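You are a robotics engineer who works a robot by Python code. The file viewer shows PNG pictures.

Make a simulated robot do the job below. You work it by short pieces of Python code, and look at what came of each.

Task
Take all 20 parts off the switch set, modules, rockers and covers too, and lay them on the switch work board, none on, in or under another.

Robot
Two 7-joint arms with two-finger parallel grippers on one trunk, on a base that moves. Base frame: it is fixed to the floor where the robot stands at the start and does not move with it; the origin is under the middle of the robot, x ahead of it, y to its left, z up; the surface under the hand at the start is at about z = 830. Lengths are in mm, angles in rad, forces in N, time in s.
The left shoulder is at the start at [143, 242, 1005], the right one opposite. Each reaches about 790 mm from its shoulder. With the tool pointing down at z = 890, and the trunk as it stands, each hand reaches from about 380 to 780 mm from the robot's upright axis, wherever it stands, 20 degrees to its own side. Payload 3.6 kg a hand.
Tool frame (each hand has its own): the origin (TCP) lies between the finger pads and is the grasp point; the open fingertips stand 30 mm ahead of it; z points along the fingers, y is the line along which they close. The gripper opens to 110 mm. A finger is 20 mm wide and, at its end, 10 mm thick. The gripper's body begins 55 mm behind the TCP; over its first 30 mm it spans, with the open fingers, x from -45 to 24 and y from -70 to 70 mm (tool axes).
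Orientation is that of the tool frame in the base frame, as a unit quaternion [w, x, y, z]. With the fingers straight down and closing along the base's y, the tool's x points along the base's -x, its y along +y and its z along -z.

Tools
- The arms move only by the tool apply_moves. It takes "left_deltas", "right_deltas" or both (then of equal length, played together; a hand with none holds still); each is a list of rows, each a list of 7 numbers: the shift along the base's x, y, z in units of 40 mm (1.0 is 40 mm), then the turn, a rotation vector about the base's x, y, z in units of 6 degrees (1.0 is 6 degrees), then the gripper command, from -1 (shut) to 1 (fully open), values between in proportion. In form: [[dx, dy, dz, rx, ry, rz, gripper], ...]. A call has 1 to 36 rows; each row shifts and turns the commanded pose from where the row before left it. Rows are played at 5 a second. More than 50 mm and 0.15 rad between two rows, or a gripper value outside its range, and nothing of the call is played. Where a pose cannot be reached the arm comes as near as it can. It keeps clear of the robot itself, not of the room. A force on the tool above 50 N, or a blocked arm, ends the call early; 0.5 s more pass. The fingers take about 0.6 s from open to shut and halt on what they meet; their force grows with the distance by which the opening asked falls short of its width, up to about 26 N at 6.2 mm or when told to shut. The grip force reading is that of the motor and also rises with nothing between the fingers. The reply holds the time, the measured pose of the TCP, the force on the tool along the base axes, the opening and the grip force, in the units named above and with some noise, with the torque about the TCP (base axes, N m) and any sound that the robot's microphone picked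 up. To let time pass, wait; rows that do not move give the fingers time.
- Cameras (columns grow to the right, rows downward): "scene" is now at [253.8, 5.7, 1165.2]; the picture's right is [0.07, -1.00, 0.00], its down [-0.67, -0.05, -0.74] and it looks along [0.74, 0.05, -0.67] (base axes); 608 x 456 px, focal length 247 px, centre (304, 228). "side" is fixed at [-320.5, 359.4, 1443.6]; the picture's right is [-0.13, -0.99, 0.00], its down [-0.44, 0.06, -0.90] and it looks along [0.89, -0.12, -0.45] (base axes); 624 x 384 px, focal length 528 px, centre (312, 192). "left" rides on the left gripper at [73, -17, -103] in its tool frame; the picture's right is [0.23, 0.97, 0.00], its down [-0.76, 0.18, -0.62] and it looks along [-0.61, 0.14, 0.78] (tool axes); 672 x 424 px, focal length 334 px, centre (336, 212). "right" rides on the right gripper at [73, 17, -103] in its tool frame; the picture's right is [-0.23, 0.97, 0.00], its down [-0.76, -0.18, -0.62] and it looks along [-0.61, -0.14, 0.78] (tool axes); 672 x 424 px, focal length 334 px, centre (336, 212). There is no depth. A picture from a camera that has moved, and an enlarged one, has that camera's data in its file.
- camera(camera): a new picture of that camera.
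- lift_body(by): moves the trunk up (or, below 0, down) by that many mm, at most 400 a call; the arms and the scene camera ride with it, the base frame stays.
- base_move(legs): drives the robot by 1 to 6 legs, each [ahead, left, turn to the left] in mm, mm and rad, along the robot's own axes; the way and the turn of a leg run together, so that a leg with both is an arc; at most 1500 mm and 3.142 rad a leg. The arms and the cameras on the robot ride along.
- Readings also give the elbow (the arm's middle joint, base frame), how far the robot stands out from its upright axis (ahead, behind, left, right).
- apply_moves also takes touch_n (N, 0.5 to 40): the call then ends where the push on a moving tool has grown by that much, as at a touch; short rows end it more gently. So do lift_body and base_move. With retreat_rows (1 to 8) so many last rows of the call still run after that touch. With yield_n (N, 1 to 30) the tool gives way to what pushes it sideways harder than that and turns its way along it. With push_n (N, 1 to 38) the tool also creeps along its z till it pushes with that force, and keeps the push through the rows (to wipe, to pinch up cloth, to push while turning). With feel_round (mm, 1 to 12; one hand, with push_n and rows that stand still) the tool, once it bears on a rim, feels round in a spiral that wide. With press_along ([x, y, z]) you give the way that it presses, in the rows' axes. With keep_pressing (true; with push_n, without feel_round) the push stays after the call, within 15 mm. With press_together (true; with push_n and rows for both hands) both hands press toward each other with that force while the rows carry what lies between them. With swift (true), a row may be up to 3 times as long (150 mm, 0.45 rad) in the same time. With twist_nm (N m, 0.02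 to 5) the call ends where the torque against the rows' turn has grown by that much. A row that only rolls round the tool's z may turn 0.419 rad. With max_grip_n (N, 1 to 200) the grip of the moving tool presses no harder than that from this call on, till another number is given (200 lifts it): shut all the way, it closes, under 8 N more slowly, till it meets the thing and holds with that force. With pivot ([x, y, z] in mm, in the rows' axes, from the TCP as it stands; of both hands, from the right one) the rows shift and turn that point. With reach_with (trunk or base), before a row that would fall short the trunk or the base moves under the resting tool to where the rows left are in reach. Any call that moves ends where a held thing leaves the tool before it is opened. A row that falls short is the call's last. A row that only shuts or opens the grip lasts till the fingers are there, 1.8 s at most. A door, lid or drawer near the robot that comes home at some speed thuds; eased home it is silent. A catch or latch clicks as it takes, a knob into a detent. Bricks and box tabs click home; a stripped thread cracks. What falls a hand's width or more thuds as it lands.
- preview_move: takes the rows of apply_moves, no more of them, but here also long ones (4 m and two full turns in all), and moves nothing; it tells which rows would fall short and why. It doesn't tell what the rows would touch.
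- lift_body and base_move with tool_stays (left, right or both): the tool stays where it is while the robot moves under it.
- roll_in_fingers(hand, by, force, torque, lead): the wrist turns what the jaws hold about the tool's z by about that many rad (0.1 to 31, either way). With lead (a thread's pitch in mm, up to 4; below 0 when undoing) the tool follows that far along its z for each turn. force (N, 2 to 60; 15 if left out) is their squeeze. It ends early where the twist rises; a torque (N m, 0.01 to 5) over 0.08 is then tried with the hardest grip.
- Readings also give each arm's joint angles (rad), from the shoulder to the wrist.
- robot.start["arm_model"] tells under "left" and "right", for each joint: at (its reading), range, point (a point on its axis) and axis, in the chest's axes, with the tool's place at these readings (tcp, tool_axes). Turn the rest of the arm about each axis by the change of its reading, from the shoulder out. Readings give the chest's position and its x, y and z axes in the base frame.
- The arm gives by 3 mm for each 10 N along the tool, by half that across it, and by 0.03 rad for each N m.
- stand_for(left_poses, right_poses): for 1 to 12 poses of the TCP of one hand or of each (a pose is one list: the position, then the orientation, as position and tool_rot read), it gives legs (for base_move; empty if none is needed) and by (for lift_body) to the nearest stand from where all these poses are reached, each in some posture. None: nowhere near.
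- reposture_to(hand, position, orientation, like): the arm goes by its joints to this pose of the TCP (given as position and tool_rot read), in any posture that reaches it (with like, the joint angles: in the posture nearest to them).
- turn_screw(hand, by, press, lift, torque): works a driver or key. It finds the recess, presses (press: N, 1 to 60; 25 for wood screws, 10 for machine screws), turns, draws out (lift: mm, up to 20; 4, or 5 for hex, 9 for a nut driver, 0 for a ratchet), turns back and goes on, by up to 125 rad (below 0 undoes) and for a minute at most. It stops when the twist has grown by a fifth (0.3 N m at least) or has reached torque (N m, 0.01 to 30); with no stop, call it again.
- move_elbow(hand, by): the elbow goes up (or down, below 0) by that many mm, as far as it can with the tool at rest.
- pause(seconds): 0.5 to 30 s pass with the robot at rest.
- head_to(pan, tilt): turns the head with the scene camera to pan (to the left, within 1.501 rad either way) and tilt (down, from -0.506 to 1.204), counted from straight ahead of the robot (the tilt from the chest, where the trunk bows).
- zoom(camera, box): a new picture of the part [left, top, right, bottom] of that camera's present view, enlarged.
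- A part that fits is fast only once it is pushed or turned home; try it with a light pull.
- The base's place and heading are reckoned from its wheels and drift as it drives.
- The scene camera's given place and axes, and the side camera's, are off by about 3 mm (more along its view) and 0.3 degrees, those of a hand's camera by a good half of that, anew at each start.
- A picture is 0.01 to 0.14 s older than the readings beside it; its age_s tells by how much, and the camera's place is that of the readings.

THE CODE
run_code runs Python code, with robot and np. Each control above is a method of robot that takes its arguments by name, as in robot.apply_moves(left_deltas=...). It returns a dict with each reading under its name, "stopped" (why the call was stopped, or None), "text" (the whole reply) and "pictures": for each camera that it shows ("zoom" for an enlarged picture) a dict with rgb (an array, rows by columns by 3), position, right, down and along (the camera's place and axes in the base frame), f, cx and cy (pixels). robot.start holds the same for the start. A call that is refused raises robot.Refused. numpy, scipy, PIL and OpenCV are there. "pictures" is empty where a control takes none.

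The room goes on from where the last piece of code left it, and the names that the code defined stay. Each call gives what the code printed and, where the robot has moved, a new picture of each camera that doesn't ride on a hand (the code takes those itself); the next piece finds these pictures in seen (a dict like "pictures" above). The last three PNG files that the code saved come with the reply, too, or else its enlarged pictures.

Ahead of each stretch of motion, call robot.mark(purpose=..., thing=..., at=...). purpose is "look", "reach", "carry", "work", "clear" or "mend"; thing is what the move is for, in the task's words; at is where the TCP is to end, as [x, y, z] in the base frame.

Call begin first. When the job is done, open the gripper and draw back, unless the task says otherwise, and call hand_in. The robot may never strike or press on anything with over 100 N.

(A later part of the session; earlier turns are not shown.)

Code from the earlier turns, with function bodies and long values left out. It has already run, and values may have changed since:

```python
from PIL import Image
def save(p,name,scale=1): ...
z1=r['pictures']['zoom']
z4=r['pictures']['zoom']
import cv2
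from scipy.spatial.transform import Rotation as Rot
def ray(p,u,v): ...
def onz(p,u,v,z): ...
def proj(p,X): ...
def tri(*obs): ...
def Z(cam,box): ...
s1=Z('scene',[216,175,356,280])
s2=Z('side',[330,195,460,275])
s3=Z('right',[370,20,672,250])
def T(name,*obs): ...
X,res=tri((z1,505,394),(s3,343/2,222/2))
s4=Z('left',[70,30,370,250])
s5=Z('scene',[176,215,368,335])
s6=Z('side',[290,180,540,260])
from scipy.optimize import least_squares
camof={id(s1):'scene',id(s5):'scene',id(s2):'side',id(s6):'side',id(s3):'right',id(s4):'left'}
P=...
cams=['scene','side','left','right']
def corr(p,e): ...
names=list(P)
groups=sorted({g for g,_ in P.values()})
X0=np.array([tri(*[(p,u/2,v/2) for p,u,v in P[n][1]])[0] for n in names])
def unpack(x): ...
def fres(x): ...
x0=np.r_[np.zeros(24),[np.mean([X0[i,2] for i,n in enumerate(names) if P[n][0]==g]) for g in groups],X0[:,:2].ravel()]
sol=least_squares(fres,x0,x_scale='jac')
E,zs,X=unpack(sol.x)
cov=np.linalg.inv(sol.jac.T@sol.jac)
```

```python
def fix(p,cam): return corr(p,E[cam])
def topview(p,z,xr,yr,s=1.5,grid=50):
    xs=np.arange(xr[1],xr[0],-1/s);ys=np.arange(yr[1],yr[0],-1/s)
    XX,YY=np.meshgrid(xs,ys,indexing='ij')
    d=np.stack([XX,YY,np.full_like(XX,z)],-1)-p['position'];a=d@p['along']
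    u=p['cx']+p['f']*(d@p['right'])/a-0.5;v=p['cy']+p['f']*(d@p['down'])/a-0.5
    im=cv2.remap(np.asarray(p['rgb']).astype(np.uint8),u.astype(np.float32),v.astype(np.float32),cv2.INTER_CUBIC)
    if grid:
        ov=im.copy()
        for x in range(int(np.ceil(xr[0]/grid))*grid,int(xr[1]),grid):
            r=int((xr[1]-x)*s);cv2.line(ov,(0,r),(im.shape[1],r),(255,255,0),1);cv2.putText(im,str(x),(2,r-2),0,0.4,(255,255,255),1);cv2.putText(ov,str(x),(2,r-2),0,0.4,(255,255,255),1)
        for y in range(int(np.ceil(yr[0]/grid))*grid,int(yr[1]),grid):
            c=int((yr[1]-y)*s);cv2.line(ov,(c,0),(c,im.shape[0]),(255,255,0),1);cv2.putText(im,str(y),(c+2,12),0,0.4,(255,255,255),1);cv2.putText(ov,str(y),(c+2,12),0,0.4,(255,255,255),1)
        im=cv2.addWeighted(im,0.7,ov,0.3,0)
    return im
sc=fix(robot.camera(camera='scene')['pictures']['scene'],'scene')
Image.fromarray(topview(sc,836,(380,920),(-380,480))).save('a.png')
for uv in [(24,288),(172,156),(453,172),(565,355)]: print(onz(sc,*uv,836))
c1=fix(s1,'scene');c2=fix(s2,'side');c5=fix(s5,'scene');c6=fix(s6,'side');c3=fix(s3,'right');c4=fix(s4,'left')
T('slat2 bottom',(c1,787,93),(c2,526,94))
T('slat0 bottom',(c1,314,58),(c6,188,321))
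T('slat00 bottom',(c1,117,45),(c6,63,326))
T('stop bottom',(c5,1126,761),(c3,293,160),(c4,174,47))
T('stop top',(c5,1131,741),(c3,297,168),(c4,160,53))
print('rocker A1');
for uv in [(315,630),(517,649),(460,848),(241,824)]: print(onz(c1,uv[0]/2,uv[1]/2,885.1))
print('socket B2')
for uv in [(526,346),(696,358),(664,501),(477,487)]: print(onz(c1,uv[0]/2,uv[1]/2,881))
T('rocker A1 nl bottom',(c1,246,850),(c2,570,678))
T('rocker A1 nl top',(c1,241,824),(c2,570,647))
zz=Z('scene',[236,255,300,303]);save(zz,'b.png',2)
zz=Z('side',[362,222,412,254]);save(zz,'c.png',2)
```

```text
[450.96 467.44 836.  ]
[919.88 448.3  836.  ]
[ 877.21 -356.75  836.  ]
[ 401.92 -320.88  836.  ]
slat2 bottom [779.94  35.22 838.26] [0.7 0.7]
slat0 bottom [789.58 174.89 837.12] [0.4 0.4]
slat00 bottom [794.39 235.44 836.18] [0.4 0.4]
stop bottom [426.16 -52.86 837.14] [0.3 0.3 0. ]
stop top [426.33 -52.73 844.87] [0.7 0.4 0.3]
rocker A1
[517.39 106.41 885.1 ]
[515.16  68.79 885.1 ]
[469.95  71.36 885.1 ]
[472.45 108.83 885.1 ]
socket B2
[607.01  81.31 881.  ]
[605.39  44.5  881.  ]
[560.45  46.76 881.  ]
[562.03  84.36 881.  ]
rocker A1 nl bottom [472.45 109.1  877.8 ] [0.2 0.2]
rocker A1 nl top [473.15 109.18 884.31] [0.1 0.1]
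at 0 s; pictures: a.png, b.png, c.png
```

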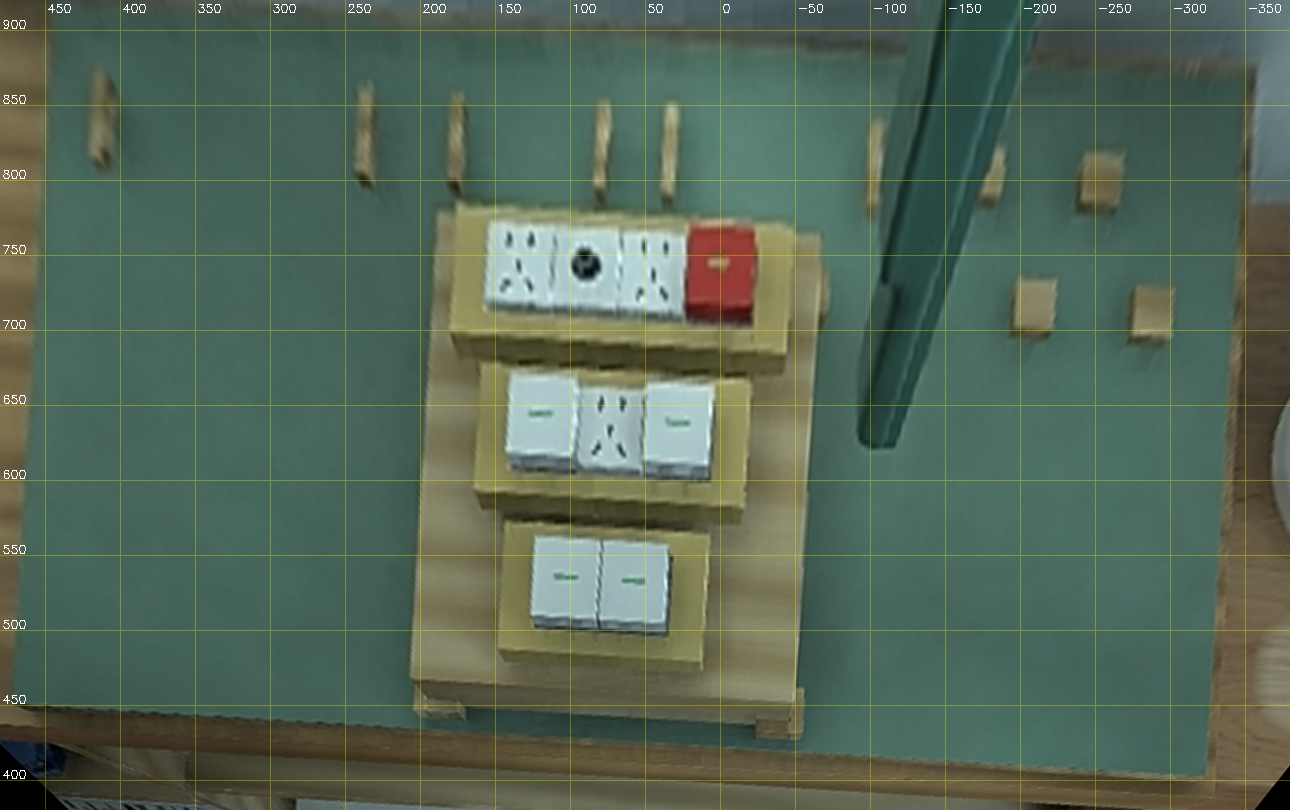

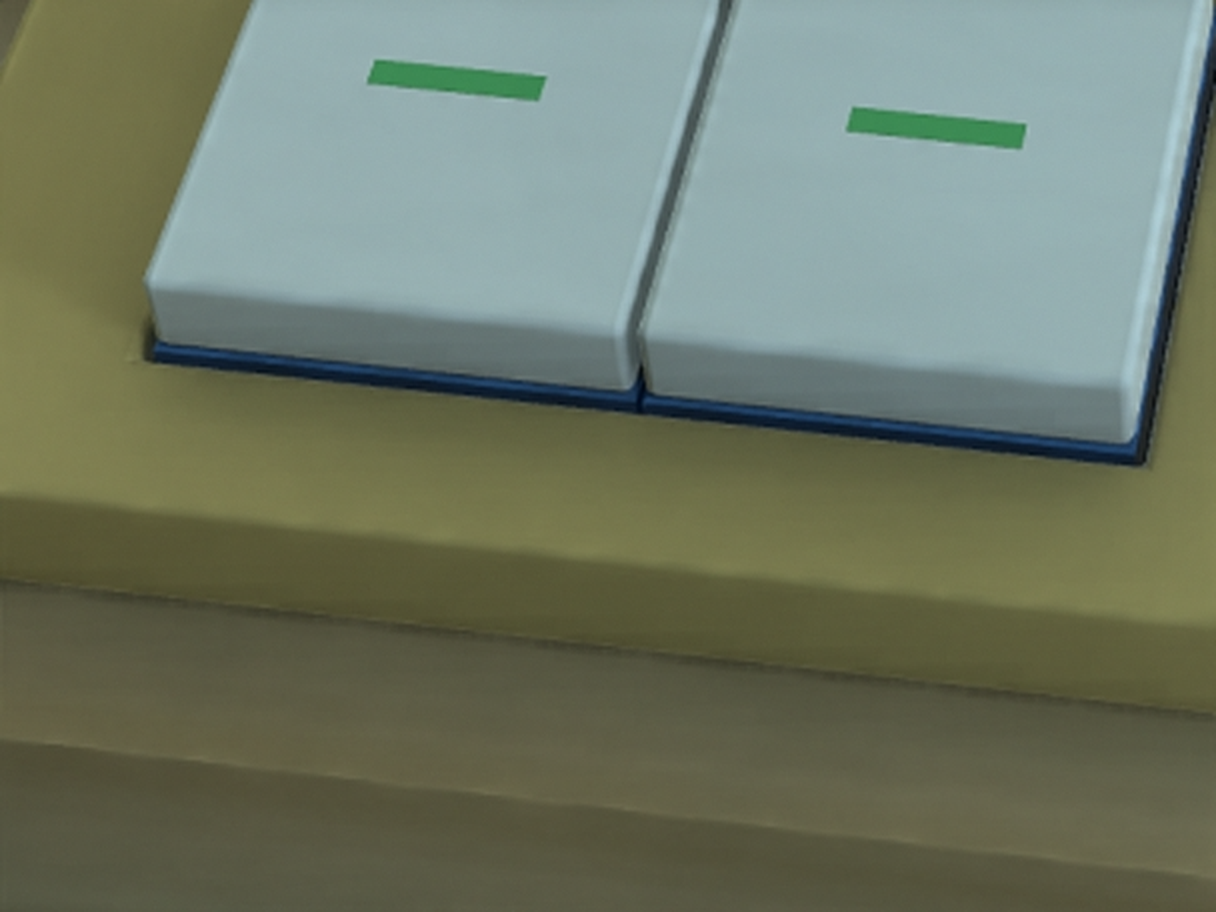

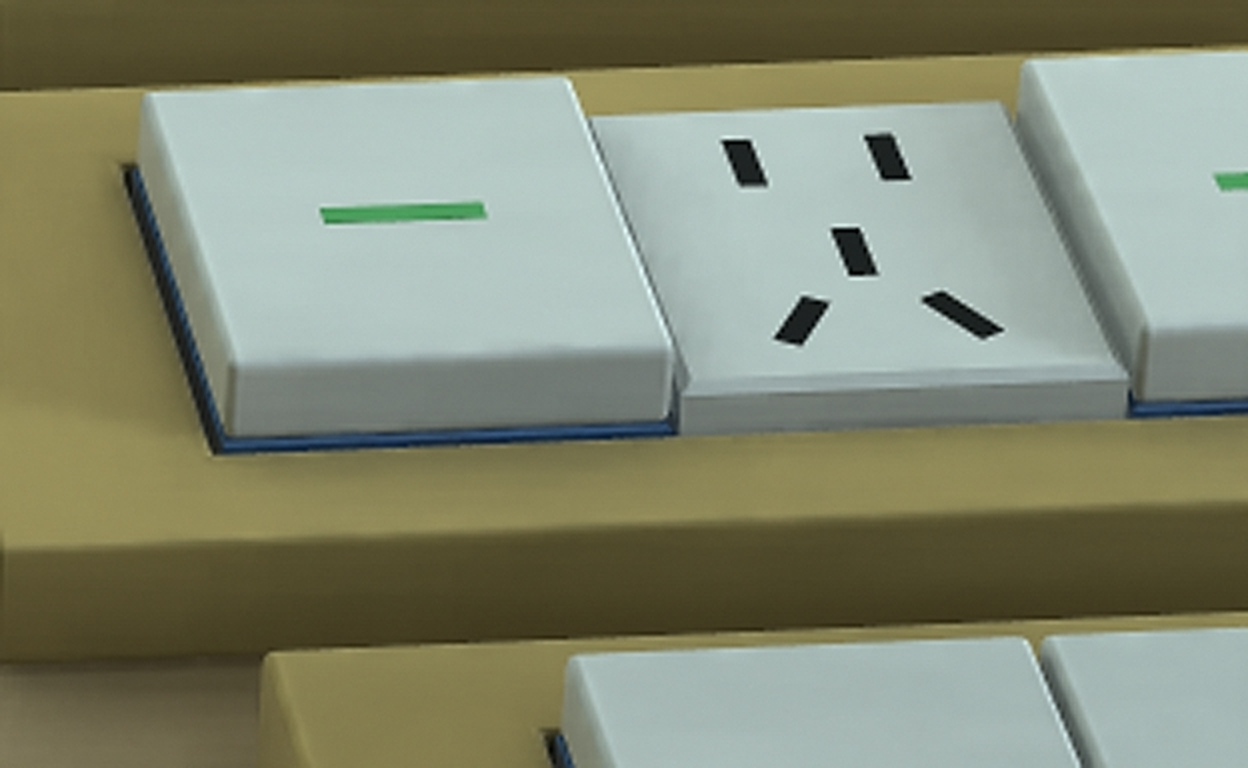

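```python
YAW=np.radians(-3.5); O=np.array([585.0,64.3])
def W(u,v,z): 
    c,s=np.cos(YAW),np.sin(YAW); return np.array([O[0]+c*u-s*v,O[1]+s*u+c*v,z])
def UV(p):
    c,s=np.cos(YAW),np.sin(YAW); d=np.array(p[:2])-O; return np.array([c*d[0]+s*d[1],-s*d[0]+c*d[1],p[2]])
for n in names: print(n,UV(X[n]),end='; ')
print()
R0=Rot.from_matrix(np.diag([-1,1,-1.]))
def Rt(h,extra=0): return Rot.from_euler('z',YAW+extra+(np.pi/2 if h=='left' else -np.pi/2))*R0
def q2R(q): return Rot.from_quat([q[1],q[2],q[3],q[0]])
def R2q(R): q=R.as_quat(); return [float(q[3]),float(q[0]),float(q[1]),float(q[2])]
last=robot.start
def prev(h,p,R):
    d=(np.array(p)-np.array(last[h+'_position']))/40; rv=(R*q2R(last[h+'_tool_rot']).inv()).as_rotvec()/np.radians(6)
    return robot.preview_move(**{h+'_deltas':[[*map(float,d),*map(float,rv),0.0]]})
for h,u,v,z in [('left',-92,19,909),('left',92,58,900),('left',92,0,895),('left',150,250,870),('left',150,360,870),('left',-120,160,870),('left',-120,360,870),('right',92,-58,909),('right',92,0,895),('right',80,-250,870),('right',-120,-160,870),('right',-120,-360,870)]:
    print(h,u,v,W(u,v,z),prev(h,W(u,v,z),Rt(h))['text'])
```

```text
Cfl [128.87  99.38 876.06]; Cfr [129.1  -98.91 876.06]; Cnl [ 54.75  98.89 876.06]; Cnr [ 54.61 -98.9  876.06]; Bfl [ 37.31  79.73 876.06]; Bfr [ 37.25 -79.42 876.06]; Bnl [-37.16  79.4  876.06]; Bnr [-37.35 -79.69 876.06]; Afl [-54.8   60.19 876.06]; Afr [-54.38 -60.11 876.06]; Anl [-128.95   59.75  876.06]; Anr [-128.91  -60.37  876.06]; A1 [-92.16  19.31 885.1 ]; A2 [-92.15 -19.6  885.1 ]; B1 [ -0.47  38.96 885.1 ]; B3 [ -0.33 -38.91 885.1 ]; C4 [ 90.96 -58.05 885.1 ]; B2 [ -2.99  -0.07 881.02]; C1 [ 88.88  58.57 881.02]; C3 [ 88.59 -19.23 881.02]; bfl [142.39 117.63 863.78]; bfr [ 142.56 -117.51  863.78]; bnl [-142.58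  117.11  863.78]; bnr [-142.19 -117.93  863.78]; Cnl_b [ 53.7   98.88 865.47]; Bnl_b [-37.8   79.38 865.47]; Bnr_b [-37.54 -79.44 865.47]; Anr_b [-129.08  -60.5   865.47]; slat1 [198.01  27.2  842.55]; slat2 [198.4  -17.16 842.55]; slat0 [199.24 122.88 842.55]; slat00 [198.91 183.38 842.55]; 
left -92 19 [494.33  88.88 909.  ] every row is in reach
left 92 58 [680.37 116.58 900.  ] every row is in reach
left 92 0 [676.83  58.68 895.  ] every row is in reach
left 150 250 [749.98 304.68 870.  ] left hand would fall short: row 1 (row 1: the arm is stretched; short by 12.0 mm and 0.035 rad; the last pose is in reach with the trunk moved by -50.0 mm; with reach_with the robot looks for a place from which the rows are in reach)
left 150 360 [756.7  414.47 870.  ] left hand would fall short: row 1 (row 1: the arm is stretched; short by 47.0 mm and 0.14 rad; no clear posture reaches the last pose from here; it does with the base 100.0 mm ahead and 0.0 to the left; it does with the tool turned by [-0.035, -0.524, 0.0] rad about the base axes; with reach_with the robot looks for a place from which the rows are in reach)
left -120 160 [474.99 231.33 870.  ] every row is in reach
left -120 360 [487.2  430.95 870.  ] every row is in reach
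right 92 -58 [673.29   0.79 909.  ] every row is in reach
right 92 0 [676.83  58.68 895.  ] right hand would fall short: row 1 (row 1: joint 2 at its end (1 is at the shoulder); short by 18.0 mm and 0.087 rad; the last pose is in reach with the trunk moved by -100.0 mm; with reach_with the robot looks for a place from which the rows are in reach)
right 80 -250 [ 649.59 -190.12  870.  ] every row is in reach
right -120 -160 [455.46 -88.08 870.  ] every row is in reach
right -120 -360 [ 443.25 -287.7   870.  ] every row is in reach
at 0 s; pictures: scene, side
```

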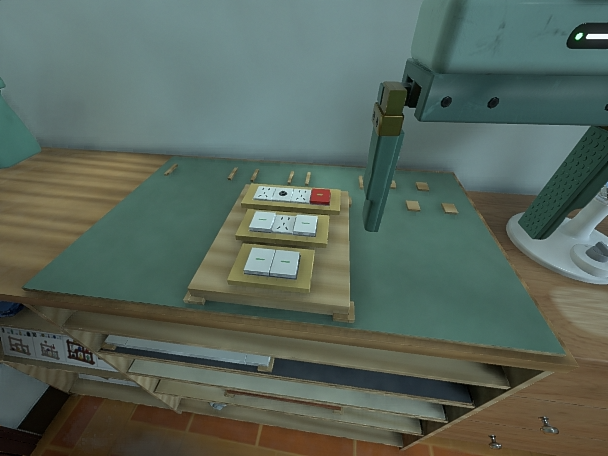

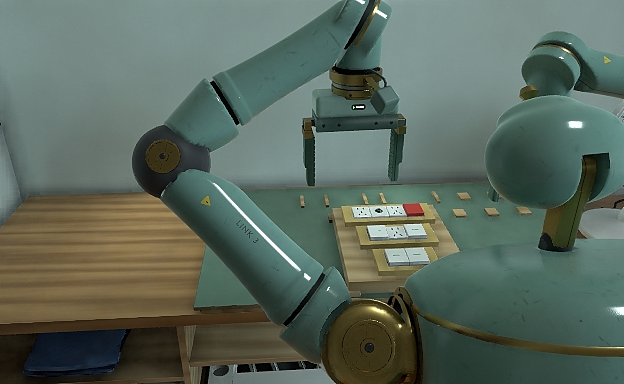

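```python
def pose(h,u,v,z): return [*map(float,W(u,v,z)),*R2q(Rt(h))]
L=[pose('left',*a) for a in [(-92,0,895),(92,0,950),(92,-20,950),(155,250,868),(155,250,940),(70,365,870),(-125,160,868),(-125,365,868)]]
Rr=[pose('right',*a) for a in [(-92,0,895),(92,0,950),(92,0,895),(85,-250,868),(85,-365,868),(-125,-160,868),(-125,-365,868)]]
print(robot.stand_for(left_poses=L,right_poses=Rr)['text'])
print(robot.stand_for(left_poses=L+[pose('left',222,270,875)],right_poses=Rr)['text'])
print(robot.stand_for(left_poses=L+[pose('left',222,270,875),pose('left',222,320,875)],right_poses=Rr+[pose('right',92,58,950)])['text'])
print(robot.start['text'])
```

```text
legs: [[75.0, 75.0, 0.0]]
by: -100.0
legs: [[150.0, 150.0, 0.0], [0.0, 0.0, -0.262]]
by: 200.0
legs: None
by: None
time_s: 0.0
left_position: [352.4, 213.1, 1147.9]
left_tool_rot: [-0.001, -0.002, 1.0, -0.001]
left_wrist_force: [-0.5, -0.3, -0.4]
left_moment: [0.04, -0.01, -0.02]
left_grip_width: 109.9
left_gripper_force: 0.0
left_joint angles: [2.841, 0.831, -1.456, 1.911, -1.803, 2.721, -2.957]
left_elbow: [279.0, 452.5, 1190.1]
right_position: [400.4, -96.3, 1076.2]
right_tool_rot: [-0.001, -0.001, 1.0, 0.0]
right_wrist_force: [1.1, 0.5, 0.0]
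right_moment: [0.0, 0.0, 0.02]
right_grip_width: 110.0
right_gripper_force: 0.0
right_joint angles: [2.618, 0.52, -1.454, 1.908, -1.616, 2.213, -2.424]
right_elbow: [358.0, -371.2, 1189.1]
trunk travel left (down, up): [-125.0, 638.0]
robot x, y, heading: [-1.7, 1.1, 0.003]
stands out: [459.0, 270.0, 519.0, 433.0]
chest position: [125.8, -0.6, 1013.7]
chest axes: [[0.9386, 0.0, -0.3451], [0.0, 1.0, -0.0001], [0.3451, 0.0001, 0.9386]]
head pan, tilt: [0.068, 0.733]
at 0 s; pictures: scene, side
```

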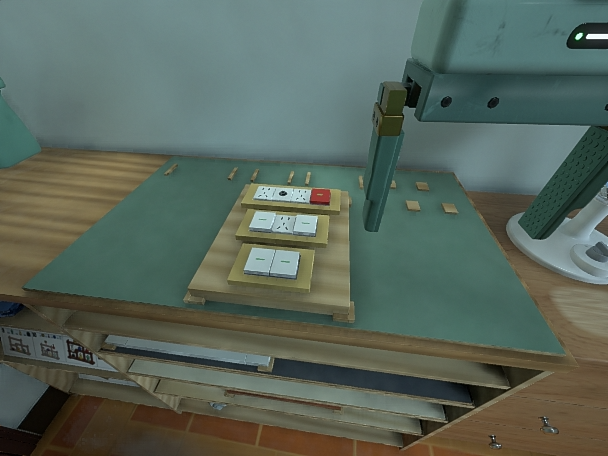

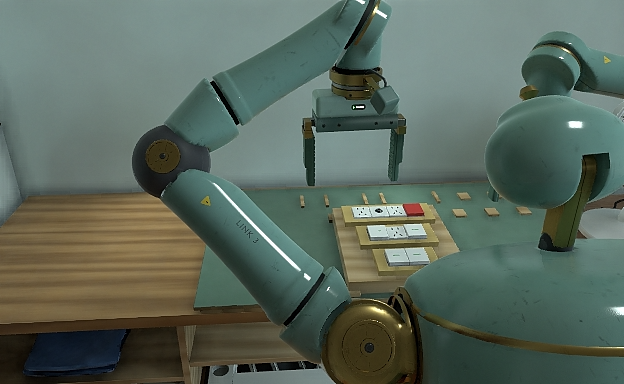

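```python
import time,re
def ok(h,p):
    t=prev(h,p,Rt(h))['text']
    if 'every row' in t: return '  .'
    m=re.search(r'short by ([\d.]+)',t); return '%3d'%float(m.group(1)) if m else '  X'
t0=time.time()
for sh in [(0,0),(70,60)]:
    for h,vs in (('left',[365,300,230,160,58,0,-58]),('right',[58,0,-58,-160,-230,-300,-365])):
        print(sh,h,vs)
        for u in [160,92,30,-125]:
            print(u,[ok(h,W(u,v,935 if u>0 else 870)-[*sh,0]) for v in vs])
print(time.time()-t0)
```

```text
(0, 0) left [365, 300, 230, 160, 58, 0, -58]
160 [' 73', ' 50', ' 33', ' 27', ' 35', ' 49', ' 69']
92 ['  .', '  .', '  .', '  .', '  .', '  .', '  .']
30 ['  .', '  .', '  .', '  .', '  .', '  .', '  .']
-125 ['  .', '  .', '  .', '  .', '  .', '  .', '  .']
(0, 0) right [58, 0, -58, -160, -230, -300, -365]
160 ['127', ' 95', ' 64', ' 20', '  .', '  .', '  .']
92 [' 67', ' 26', '  .', '  .', '  .', '  .', '  .']
30 [' 15', '  .', '  .', '  .', '  .', '  .', '  .']
-125 ['  .', '  .', '  .', '  .', '  .', '  .', '  .']
(70, 60) left [365, 300, 230, 160, 58, 0, -58]
160 ['  .', '  .', '  .', '  .', '  .', '  .', ' 24']
92 ['  .', '  .', '  .', '  .', '  .', '  .', '  .']
30 ['  .', '  .', '  .', '  .', '  .', '  .', '  .']
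-125 ['  .', '  .', '  .', '  .', '  .', ' 15', ' 92']
(70, 60) right [58, 0, -58, -160, -230, -300, -365]
160 [' 23', '  .', '  .', '  .', '  .', '  .', '  .']
92 ['  .', '  .', '  .', '  .', '  .', '  .', '  .']
30 ['  .', '  .', '  .', '  .', '  .', '  .', '  .']
-125 ['  .', '  .', '  .', '  .', '  .', '  .', '  .']
23.71746277809143
at 0 s; pictures: scene, side
```

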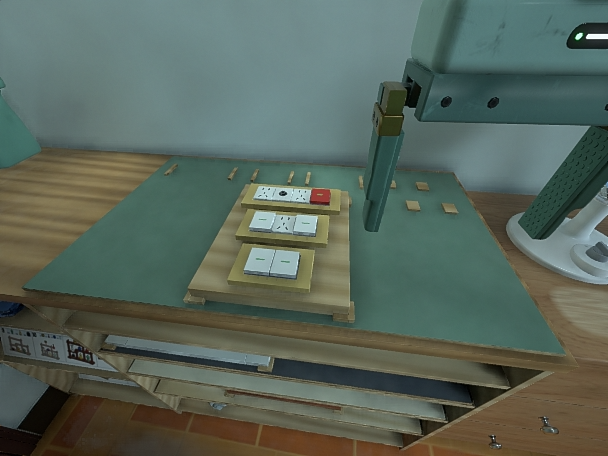

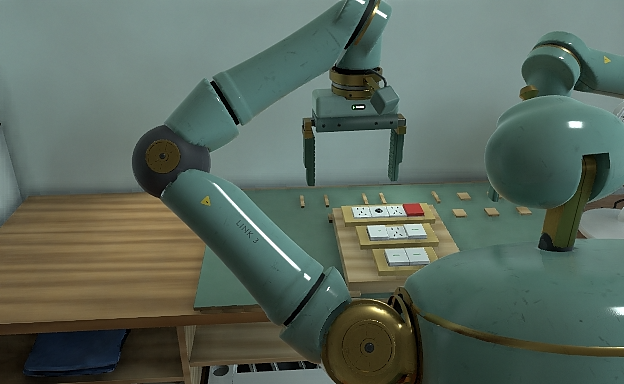

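```python
robot.mark(purpose='reach',thing='switch set',at=[415,268,1148])
last=robot.base_move(legs=[[65,55,0]])
print(last['text'])
t1=Z('scene',[230,195,410,365]); save(t1,'a.png',2)
t3=Z('right',[330,0,672,250]); save(t3,'b.png',2)
t4=Z('left',[0,0,340,250]); save(t4,'c.png',2)
```

```text
time_s: 1.9
left_position: [418.3, 268.1, 1146.4]
left_tool_rot: [-0.001, -0.001, 1.0, -0.001]
left_wrist_force: [-0.5, 0.4, -0.4]
left_moment: [0.0, -0.01, 0.04]
left_grip_width: 109.9
left_gripper_force: 0.0
left_joint angles: [2.841, 0.831, -1.456, 1.913, -1.803, 2.721, -2.955]
left_elbow: [348.7, 507.6, 1188.7]
right_position: [466.9, -40.9, 1077.2]
right_tool_rot: [-0.001, 0.0, 1.0, 0.0]
right_wrist_force: [0.0, -0.1, 0.9]
right_moment: [-0.01, -0.04, 0.02]
right_grip_width: 110.0
right_gripper_force: 0.1
right_joint angles: [2.618, 0.52, -1.456, 1.908, -1.618, 2.213, -2.424]
right_elbow: [424.7, -317.6, 1192.5]
trunk travel left (down, up): [-125.0, 638.0]
robot x, y, heading: [64.2, 55.0, -0.005]
stands out: [460.0, 320.0, 519.0, 433.0]
chest position: [190.5, 55.0, 1011.8]
chest axes: [[0.9385, -0.0015, -0.3453], [0.0016, 1.0, -0.0001], [0.3453, -0.0004, 0.9385]]
head pan, tilt: [0.068, 0.733]
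at 2 s; pictures: scene, side, a.png, b.png, c.png
```

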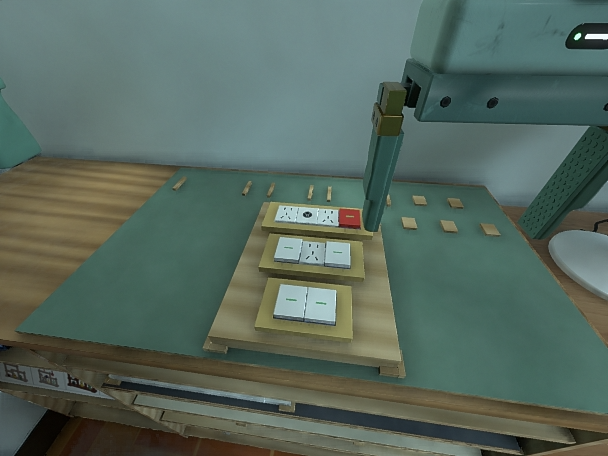

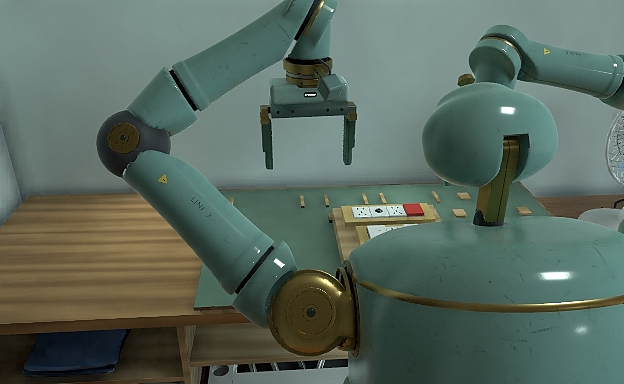

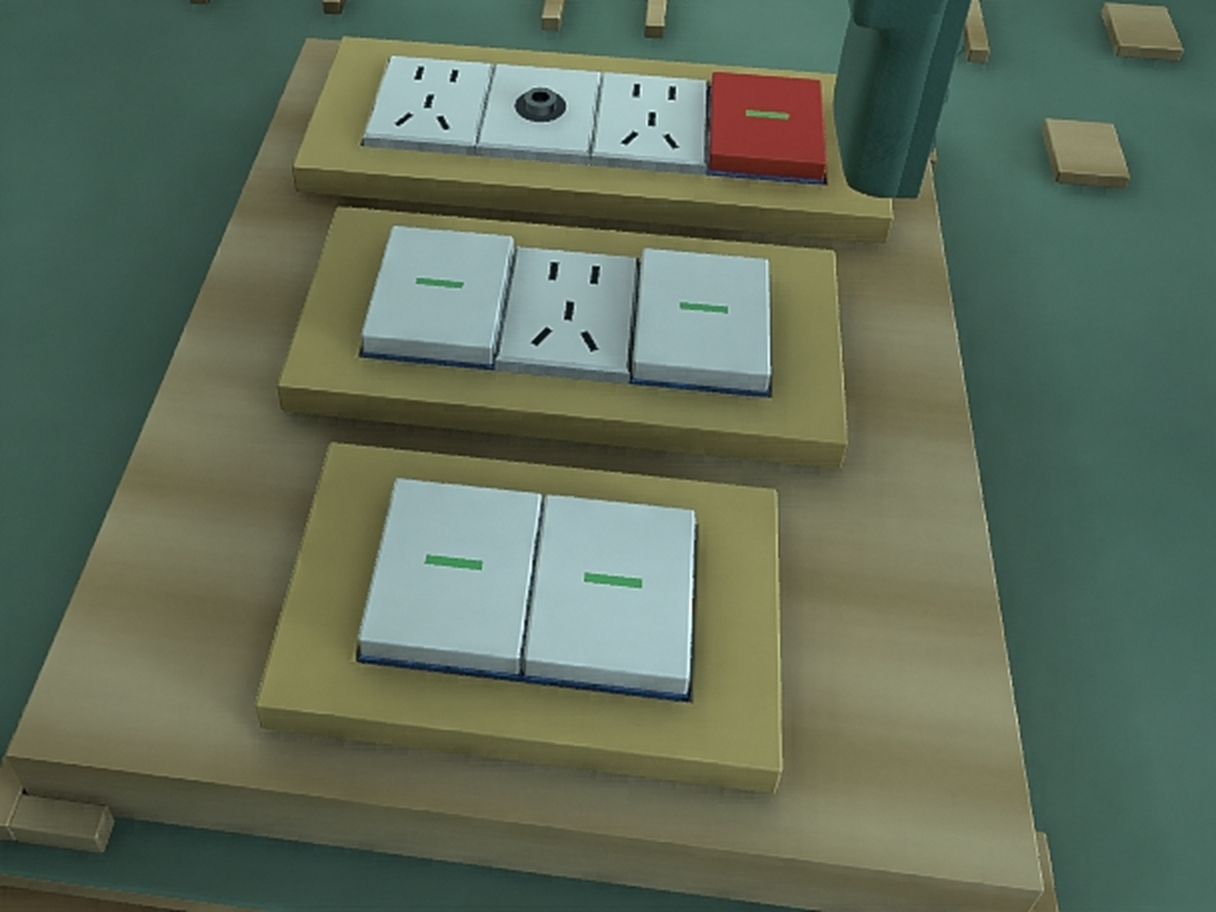

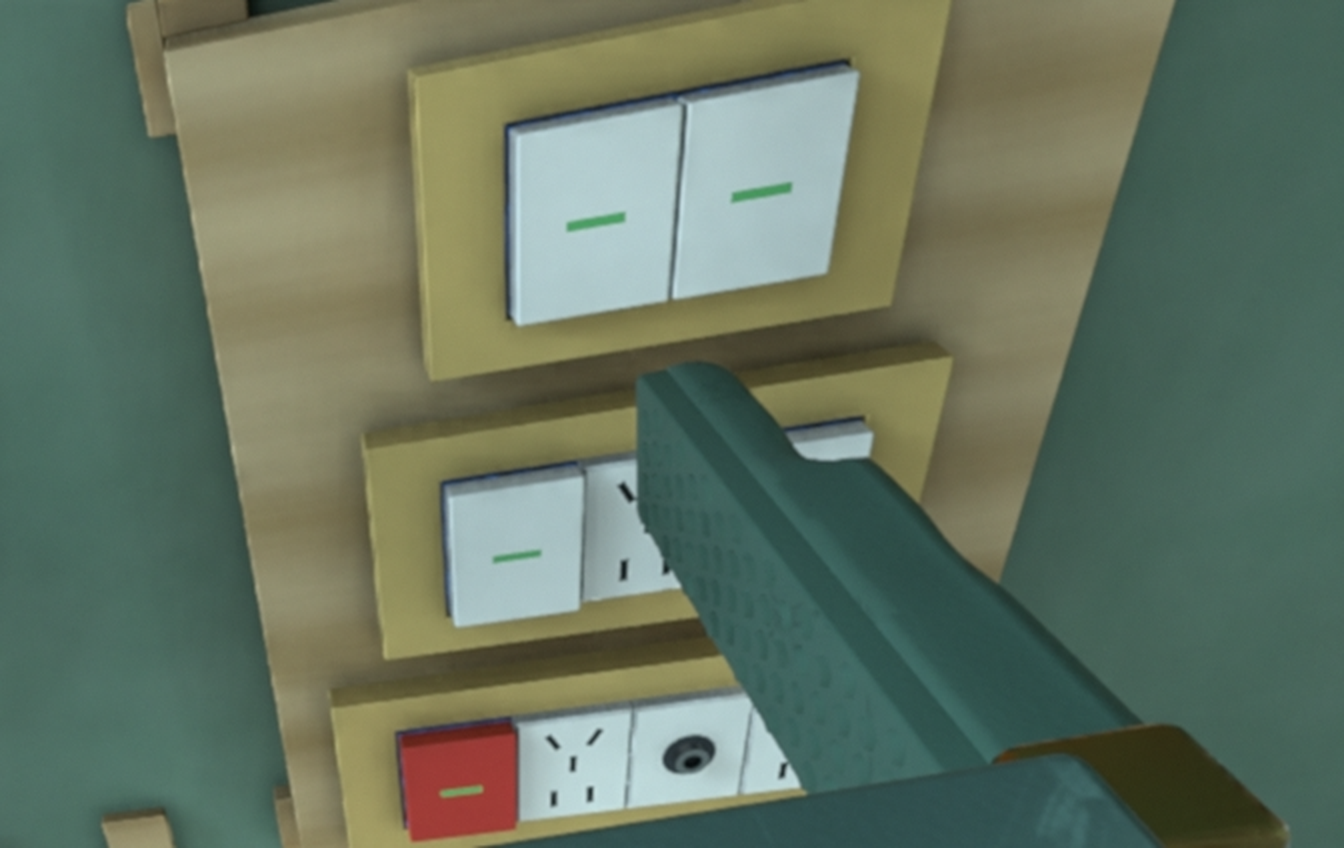

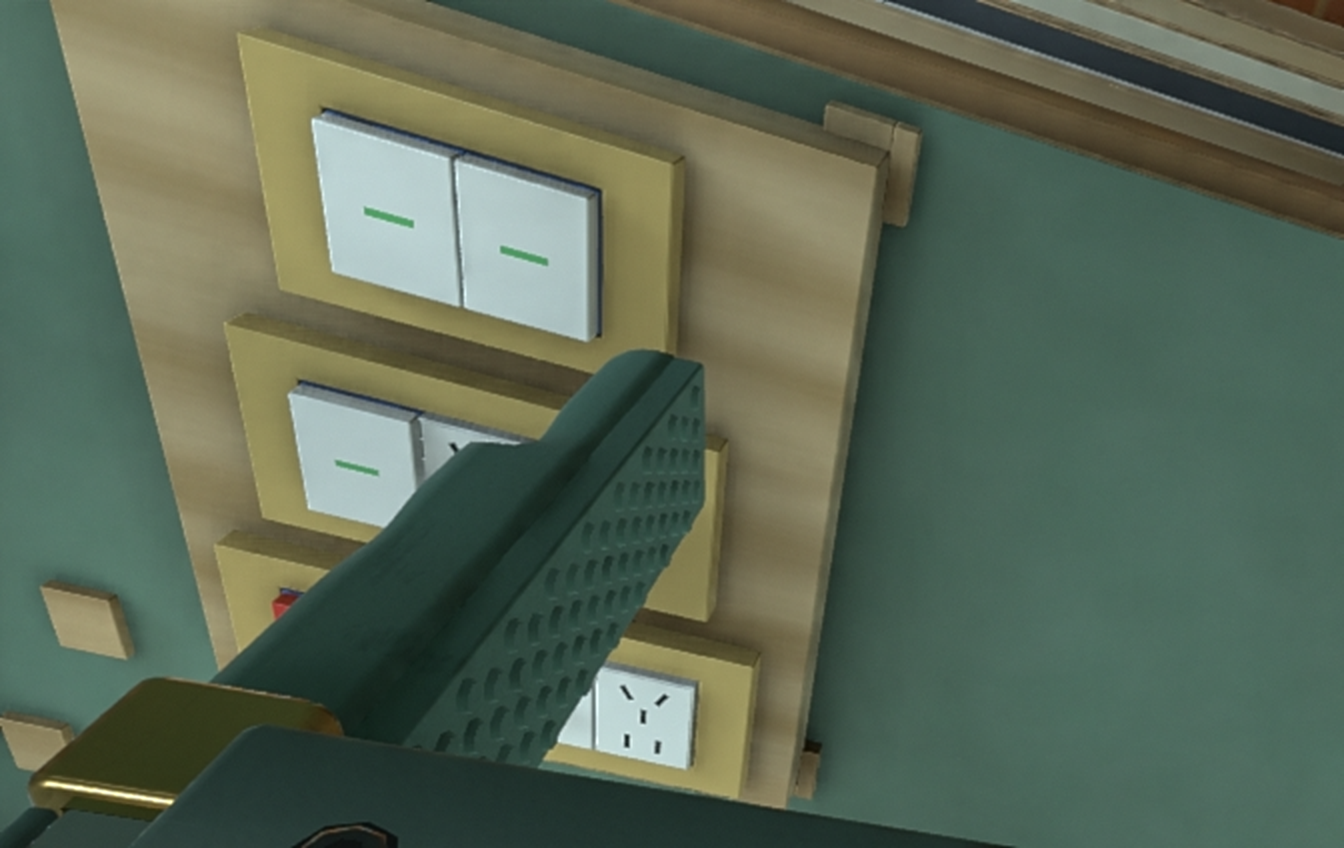

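```python
P2={
'Cfl':[(t1,342,37),(t4,742,798)],
'Cnl':[(t1,293,167),(t4,754,666)],
'Cnr':[(t1,893,218),(t3,333,708),(t4,215,545)],
'Bfl':[(t1,338,206),(t4,707,621)],
'Bfr':[(t1,835,252),(t3,385,659),(t4,262,517)],
'Bnl':[(t1,278,385),(t3,952,357),(t4,719,450)],
'Bnr':[(t1,848,444),(t3,366,449),(t4,224,324)],
'Afl':[(t1,330,443),(t3,891,304)],
'Afr':[(t1,777,490),(t3,432,380),(t4,280,289)],
'Anl':[(t1,256,706),(t4,673,163)],
'Anr':[(t1,783,773),(t3,415,77),(t4,237,35)],
'A1':[(t1,454,562.5),(t3,762,192.5),(t4,524,256)],
'A2':[(t1,613,580),(t3,596,222),(t4,389,218)],
'B1':[(t1,439.5,283)],
'B3':[(t1,704,308),(t3,517,556),(t4,357,468)],
'C4':[(t1,767,115),(t3,461,792)],
'B2':[(t1,569,311)],'C1':[(t1,429,101),(t4,643,717)],'C3':[(t1,652,119),(t3,573,764)],
'bfl':[(t1,306,39)],'bnl':[(t1,6,757),(t4,877,168)],'bnr':[(t1,1043,892),(t3,168,53)],
}
camof.update({id(t1):'scene',id(t3):'right',id(t4):'left'})
pics=(s1,s2,s3,s4,s5,s6,t1,t3,t4)
def mv(Xn,g):
    return Rot.from_euler('z',g[2]).apply(Xn-[585,64.3,0])+[585+g[0],64.3+g[1],0]
def fres2(x):
    g=x[-3:];E,zs,X=unpack(x[:-3]);r=list(fres(x[:-3]))
    C={id(p):corr(p,E[camof[id(p)]]) for p in (t1,t3,t4)}
    for n in P2:
        for p,u,v in P2[n]: r+=list((proj(C[id(p)],mv(X[n],g))-[u/2,v/2])/0.8)
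    return np.array(r)
sol2=least_squares(fres2,np.r_[sol.x,0,0,0],x_scale='jac');E,zs,X=unpack(sol2.x[:-3]);g=sol2.x[-3:]
print(np.sqrt(np.mean(sol2.fun**2)),np.abs(sol2.fun).max(),g[:2],np.degrees(g[2]))
for c in cams: print(c,E[c][:3],np.degrees(E[c][3:]))
print(zs)
Xn={n:mv(X[n],g) for n in X}
O=np.mean([Xn[n][:2] for n in X if P[n][0]=='cov'],0)
d=np.sum([Xn[a+b+'l'][:2]-Xn[a+b+'r'][:2] for a in 'ABCb' for b in 'nf'],0);YAW=np.arctan2(-d[0],d[1]);print(O,np.degrees(YAW))
for n in names: print(n,UV(Xn[n]),end='; ')
```

```text
0.5795340158534923 2.1080815207233172 [-0.07  0.18] -0.05606908899129982
scene [-0.74 -2.77 -3.94] [0.07 0.06 0.  ]
side [-0.03  1.43 -2.2 ] [-0.16 -0.09  0.01]
left [-0.83  0.3  -0.67] [0.04 0.12 0.1 ]
right [ 0.36 -0.83  2.1 ] [ 0.15 -0.2  -0.13]
{'board': np.float64(862.7443255484108), 'cov': np.float64(875.1791738912879), 'covb': np.float64(864.550438758882), 'rock': np.float64(884.1359975496105), 'slat': np.float64(841.5081320467979), 'sock': np.float64(880.1641406446938)}
[585.32  64.61] -3.4608041078682183
Cfl [129.23  99.42 875.18]; Cfr [129.29 -99.22 875.18]; Cnl [ 54.82  98.97 875.18]; Cnr [ 54.71 -99.05 875.18]; Bfl [ 37.46  79.76 875.18]; Bfr [ 37.2  -79.65 875.18]; Bnl [-37.26  79.52 875.18]; Bnr [-37.39 -79.72 875.18]; Afl [-54.94  60.33 875.18]; Afr [-54.59 -60.12 875.18]; Anl [-129.22   60.04  875.18]; Anr [-129.31  -60.28  875.18]; A1 [-92.18  19.53 884.14]; A2 [-92.13 -19.47 884.14]; B1 [ -0.42  39.03 884.14]; B3 [ -0.23 -38.94 884.14]; C4 [ 91.27 -58.24 884.14]; B2 [ -3.12  -0.03 880.16]; C1 [ 89.18  58.54 880.16]; C3 [ 88.7  -19.33 880.16]; bfl [142.8  117.68 862.74]; bfr [ 142.98 -117.92  862.74]; bnl [-142.67  117.63  862.74]; bnr [-142.66 -117.83  862.74]; Cnl_b [ 53.86  98.97 864.55]; Bnl_b [-37.83  79.56 864.55]; Bnr_b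 [-37.61 -79.5  864.55]; Anr_b [-129.47  -60.39  864.55]; slat1 [198.51  26.98 841.51]; slat2 [198.9  -17.46 841.51]; slat0 [199.77 122.79 841.51]; slat00 [199.44 183.36 841.51];
at 2 s; pictures: none, as the robot has not moved
```

```python
def G(w): return float(np.clip(w/55-1,-1,1))
grip={'left':1.0,'right':1.0}
def rounded(pts,rad):
    pts=[np.array(p,float) for p in pts];out=[pts[0]]
    for i in range(1,len(pts)-1):
        a,b,c=pts[i-1:i+2];la=np.linalg.norm(a-b);lc=np.linalg.norm(c-b)
        if la<1e-3 or lc<1e-3: continue
        r=rad[i-1] if isinstance(rad,list) else rad
        ra,rc=(r if isinstance(r,tuple) else (r,r))
        p0=b+(a-b)/la*min(ra,la*(1 if i==1 else .5));p2=b+(c-b)/lc*min(rc,lc*(1 if i==len(pts)-2 else .5))
        out+=[(1-t)**2*p0+2*t*(1-t)*b+t*t*p2 for t in np.linspace(0,1,15)]
    out.append(pts[-1]);return np.array(out)
def sample(pts,rad=25,vmax=40,acc=10,nmin=1):
    C=rounded(pts,rad);s=np.r_[0,np.cumsum(np.linalg.norm(np.diff(C,axis=0),axis=1))];L=s[-1];n=nmin
    while True:
        k=np.arange(n);v=np.minimum(vmax,acc*np.minimum(k+.6,n-k-.4))
        if v.sum()>=L: break
        n+=1
    f=np.cumsum(v)/v.sum()
    return np.stack([np.interp(f*L,s,C[:,j]) for j in range(3)],1),f
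def cur(h): return np.array(last[h+'_position'],float),q2R(last[h+'_tool_rot'])
def mkrows(h,pts,R=None,g=None,gat=(0,1),rend=1.0,start=None,**kw):
    p0,Rc=cur(h)
    if start is not None: p0=np.array(start,float)
    S,f=sample([p0]+list(pts),**kw);d=np.diff(np.vstack([p0,S]),axis=0)/40
    rv=np.zeros(3) if R is None else (R*Rc.inv()).as_rotvec()/np.radians(6)
    df=np.diff(np.r_[0,np.clip(f/rend,0,1)]);g0=grip[h];g1=g0 if g is None else g
    gs=g0+(g1-g0)*np.clip((f-gat[0])/(gat[1]-gat[0]),0,1)
    return [[*map(float,d[i]),*map(float,rv*df[i]),float(gs[i])] for i in range(len(f))]
def rep(h):
    p,R=cur(h);e=(R*Rt(h).inv()).as_rotvec()
    extra=[l for l in last['text'].split('\n') if not re.match(r'(time_s|left_|right_|trunk travel|robot x|stands out|chest|head pan)',l)]
    print(h,'t',last['time_s'],'uvz',UV(p),'rot',np.degrees(e),'F',last[h+'_wrist_force'],'M',last[h+'_moment'],'w',last[h+'_grip_width'],'gf',last[h+'_gripper_force'],'|',last['stopped'],extra)
def play(h,rows,**kw):
    global last
    last=robot.apply_moves(**{h+'_deltas':rows},**kw);grip[h]=rows[-1][6];rep(h);return last
def mark(pu,th,p): robot.mark(purpose=pu,thing=th,at=[round(float(a),1) for a in p])
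h='right'
tgt=W(-92,-19.5,935)
rows=mkrows(h,[tgt+[0,0,50],tgt],R=Rt(h),g=G(57),gat=(0.1,0.8),rad=45,vmax=16,acc=6)
print(len(rows),np.abs(np.array(rows)).max(0),robot.preview_move(right_deltas=rows)['text'])
mark('reach','rocker',W(-92,-19.5,908))
play(h,rows);print(last['text']);print(last['pictures'].keys())
hp=robot.camera(camera=h)['pictures'][h];save(hp,'a.png',2)
```

```text
14 [0.07 0.26 0.37 0.   0.   1.34 1.  ] every row is in reach
right t 5.8 uvz [-93.32 -19.37 935.7 ] rot [-0.25 -0.07 -0.1 ] F [0.7, -0.2, 0.1] M [0.0, 0.01, 0.01] w 57.0 gf 0.0 | None ["right joints allow a turn about the tool's z of: [4.014, -2.443]"]
time_s: 5.8
left_position: [417.9, 267.9, 1146.6]
left_tool_rot: [-0.001, -0.001, 1.0, -0.001]
left_wrist_force: [0.0, -0.5, 0.6]
left_moment: [-0.03, 0.0, 0.01]
left_grip_width: 109.9
left_gripper_force: 0.1
left_joint angles: [2.841, 0.831, -1.456, 1.913, -1.803, 2.721, -2.957]
left_elbow: [347.3, 508.4, 1194.3]
right_position: [491.0, 50.9, 935.7]
right_tool_rot: [0.002, 0.729, 0.685, -0.001]
right_wrist_force: [0.7, -0.2, 0.1]
right_moment: [0.0, 0.01, 0.01]
right_grip_width: 57.0
right_gripper_force: 0.0
right_joint angles: [2.258, 0.253, -1.501, 1.939, -1.85, 1.948, -0.442]
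right_elbow: [499.1, -236.4, 1108.2]
right joints allow a turn about the tool's z of: [4.014, -2.443]
trunk travel left (down, up): [-125.0, 638.0]
robot x, y, heading: [64.1, 54.9, -0.005]
stands out: [505.0, 319.0, 519.0, 346.0]
chest position: [190.1, 54.8, 1011.9]
chest axes: [[0.9386, -0.0016, -0.3451], [0.0016, 1.0, -0.0001], [0.3451, -0.0005, 0.9386]]
head pan, tilt: [0.068, 0.733]
dict_keys([])
at 6 s; pictures: scene, side, a.png
```

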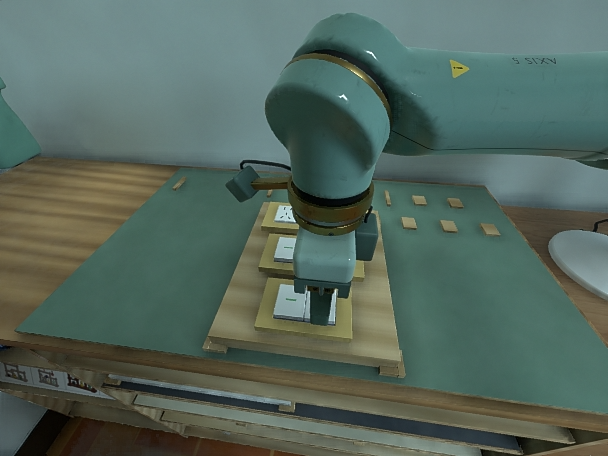

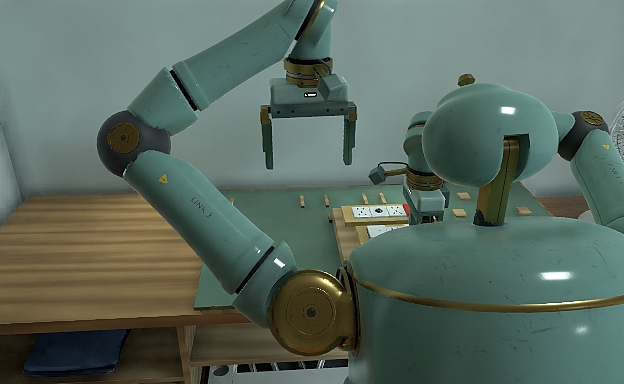

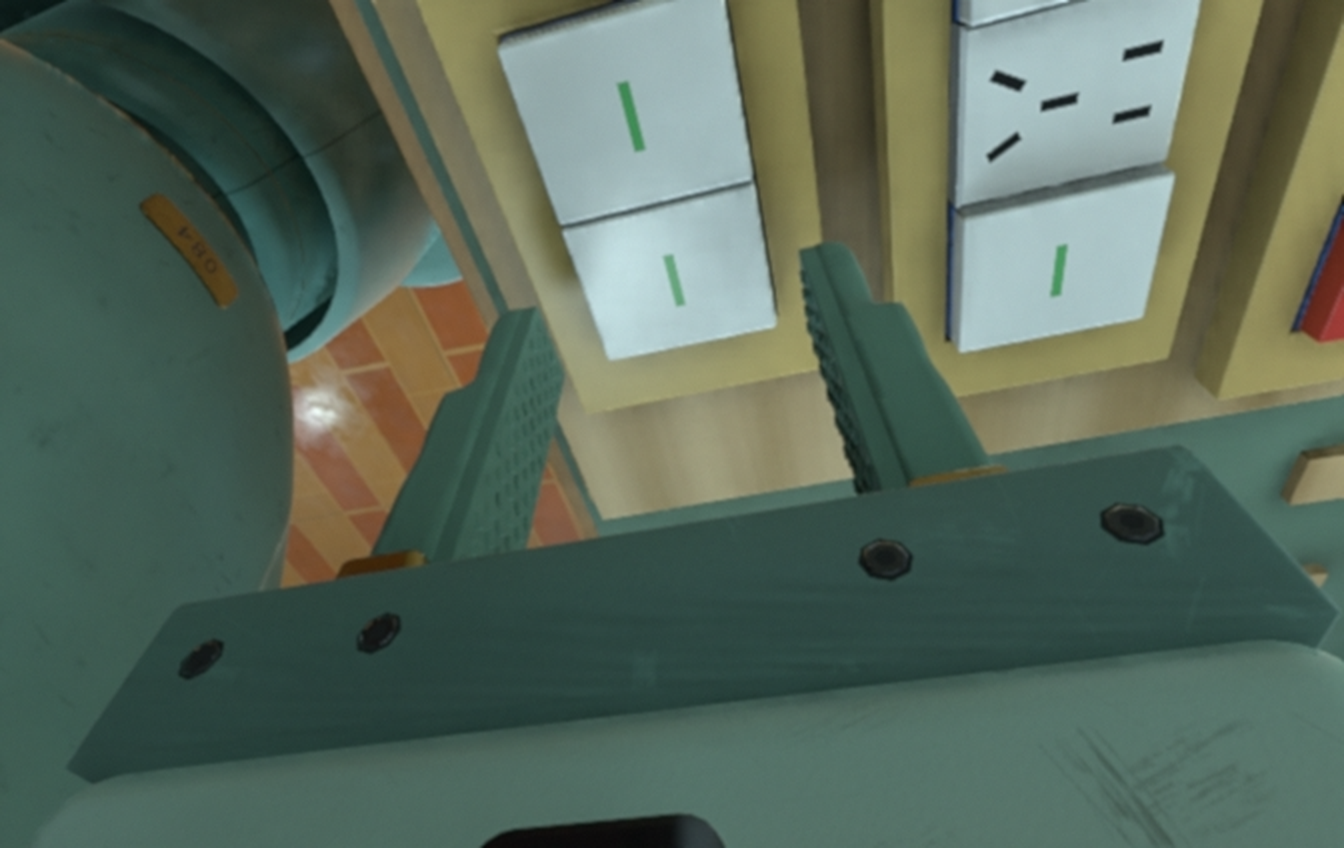

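```python
def fitshift(p,obs):
    f=lambda d: np.concatenate([proj(p,W(*(np.array(m)+d)))-np.array(uv)/2 for m,uv in obs])
    s=least_squares(f,np.zeros(3));return s.x,np.abs(s.fun).max()
obs=[((-92.2,19.5,884.1),(631,117)),((-92.1,-19.5,884.1),(674.5,280.5)),((-.2,-39,884.1),(1059,270.5)),((-3.1,0,880.2),(1059.5,102)),((37.2,-79.6,875.2),(1168,358)),((-129.3,-60.2,875.2),(588,414))]
print(fitshift(hp,obs),fitshift(fix(hp,'right'),obs))
p,R=cur('right')
for pp in (hp,fix(hp,'right')):
    print([2*proj(pp,p+R.apply([x,y,30])) for x in (10,-10) for y in (-28.5,28.5)])
```

```text
(array([-1.03, -2.58,  4.59]), np.float64(1.342806323662444)) (array([-1.41, -2.85,  1.85]), np.float64(1.2003988235891825))
[array([536.25, 291.99]), array([794.4 , 235.51]), array([565.67, 365.83]), array([804.75, 317.79])]
[array([535.46, 295.52]), array([797.29, 238.74]), array([565.28, 370.15]), array([807.63, 322.07])]
at 6 s; pictures: none, as the robot has not moved
```

```python
p0,_=cur(h)
rows=mkrows(h,[W(-92.5,-21,911)],R=Rt(h),vmax=5,acc=5)+[[0,0,-0.8/40,0,0,0,grip[h]]]*10
play(h,rows,touch_n=2.5)
hp2=robot.camera(camera=h)['pictures'][h];save(hp2,'a.png',2)
zz=Z('scene',[270,270,370,345]);save(zz,'b.png',1.5)
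```

```text
right t 8.2 uvz [-91.76 -21.99 910.4 ] rot [ 0.25  0.07 -0.19] F [0.4, -0.4, -1.0] M [-0.05, -0.03, 0.01] w 57.0 gf 0.1 | stopped in row 9 (right hand): the force on the tool changed by as much as was asked; the commanded pose now lies on the row's line, as far along as the tool got ["right joints allow a turn about the tool's z of: [4.014, -2.618]", "stopped in row 9 (right hand): the force on the tool changed by as much as was asked; the commanded pose now lies on the row's line, as far along as the tool got"]
at 8 s; pictures: scene, side, a.png, b.png
```

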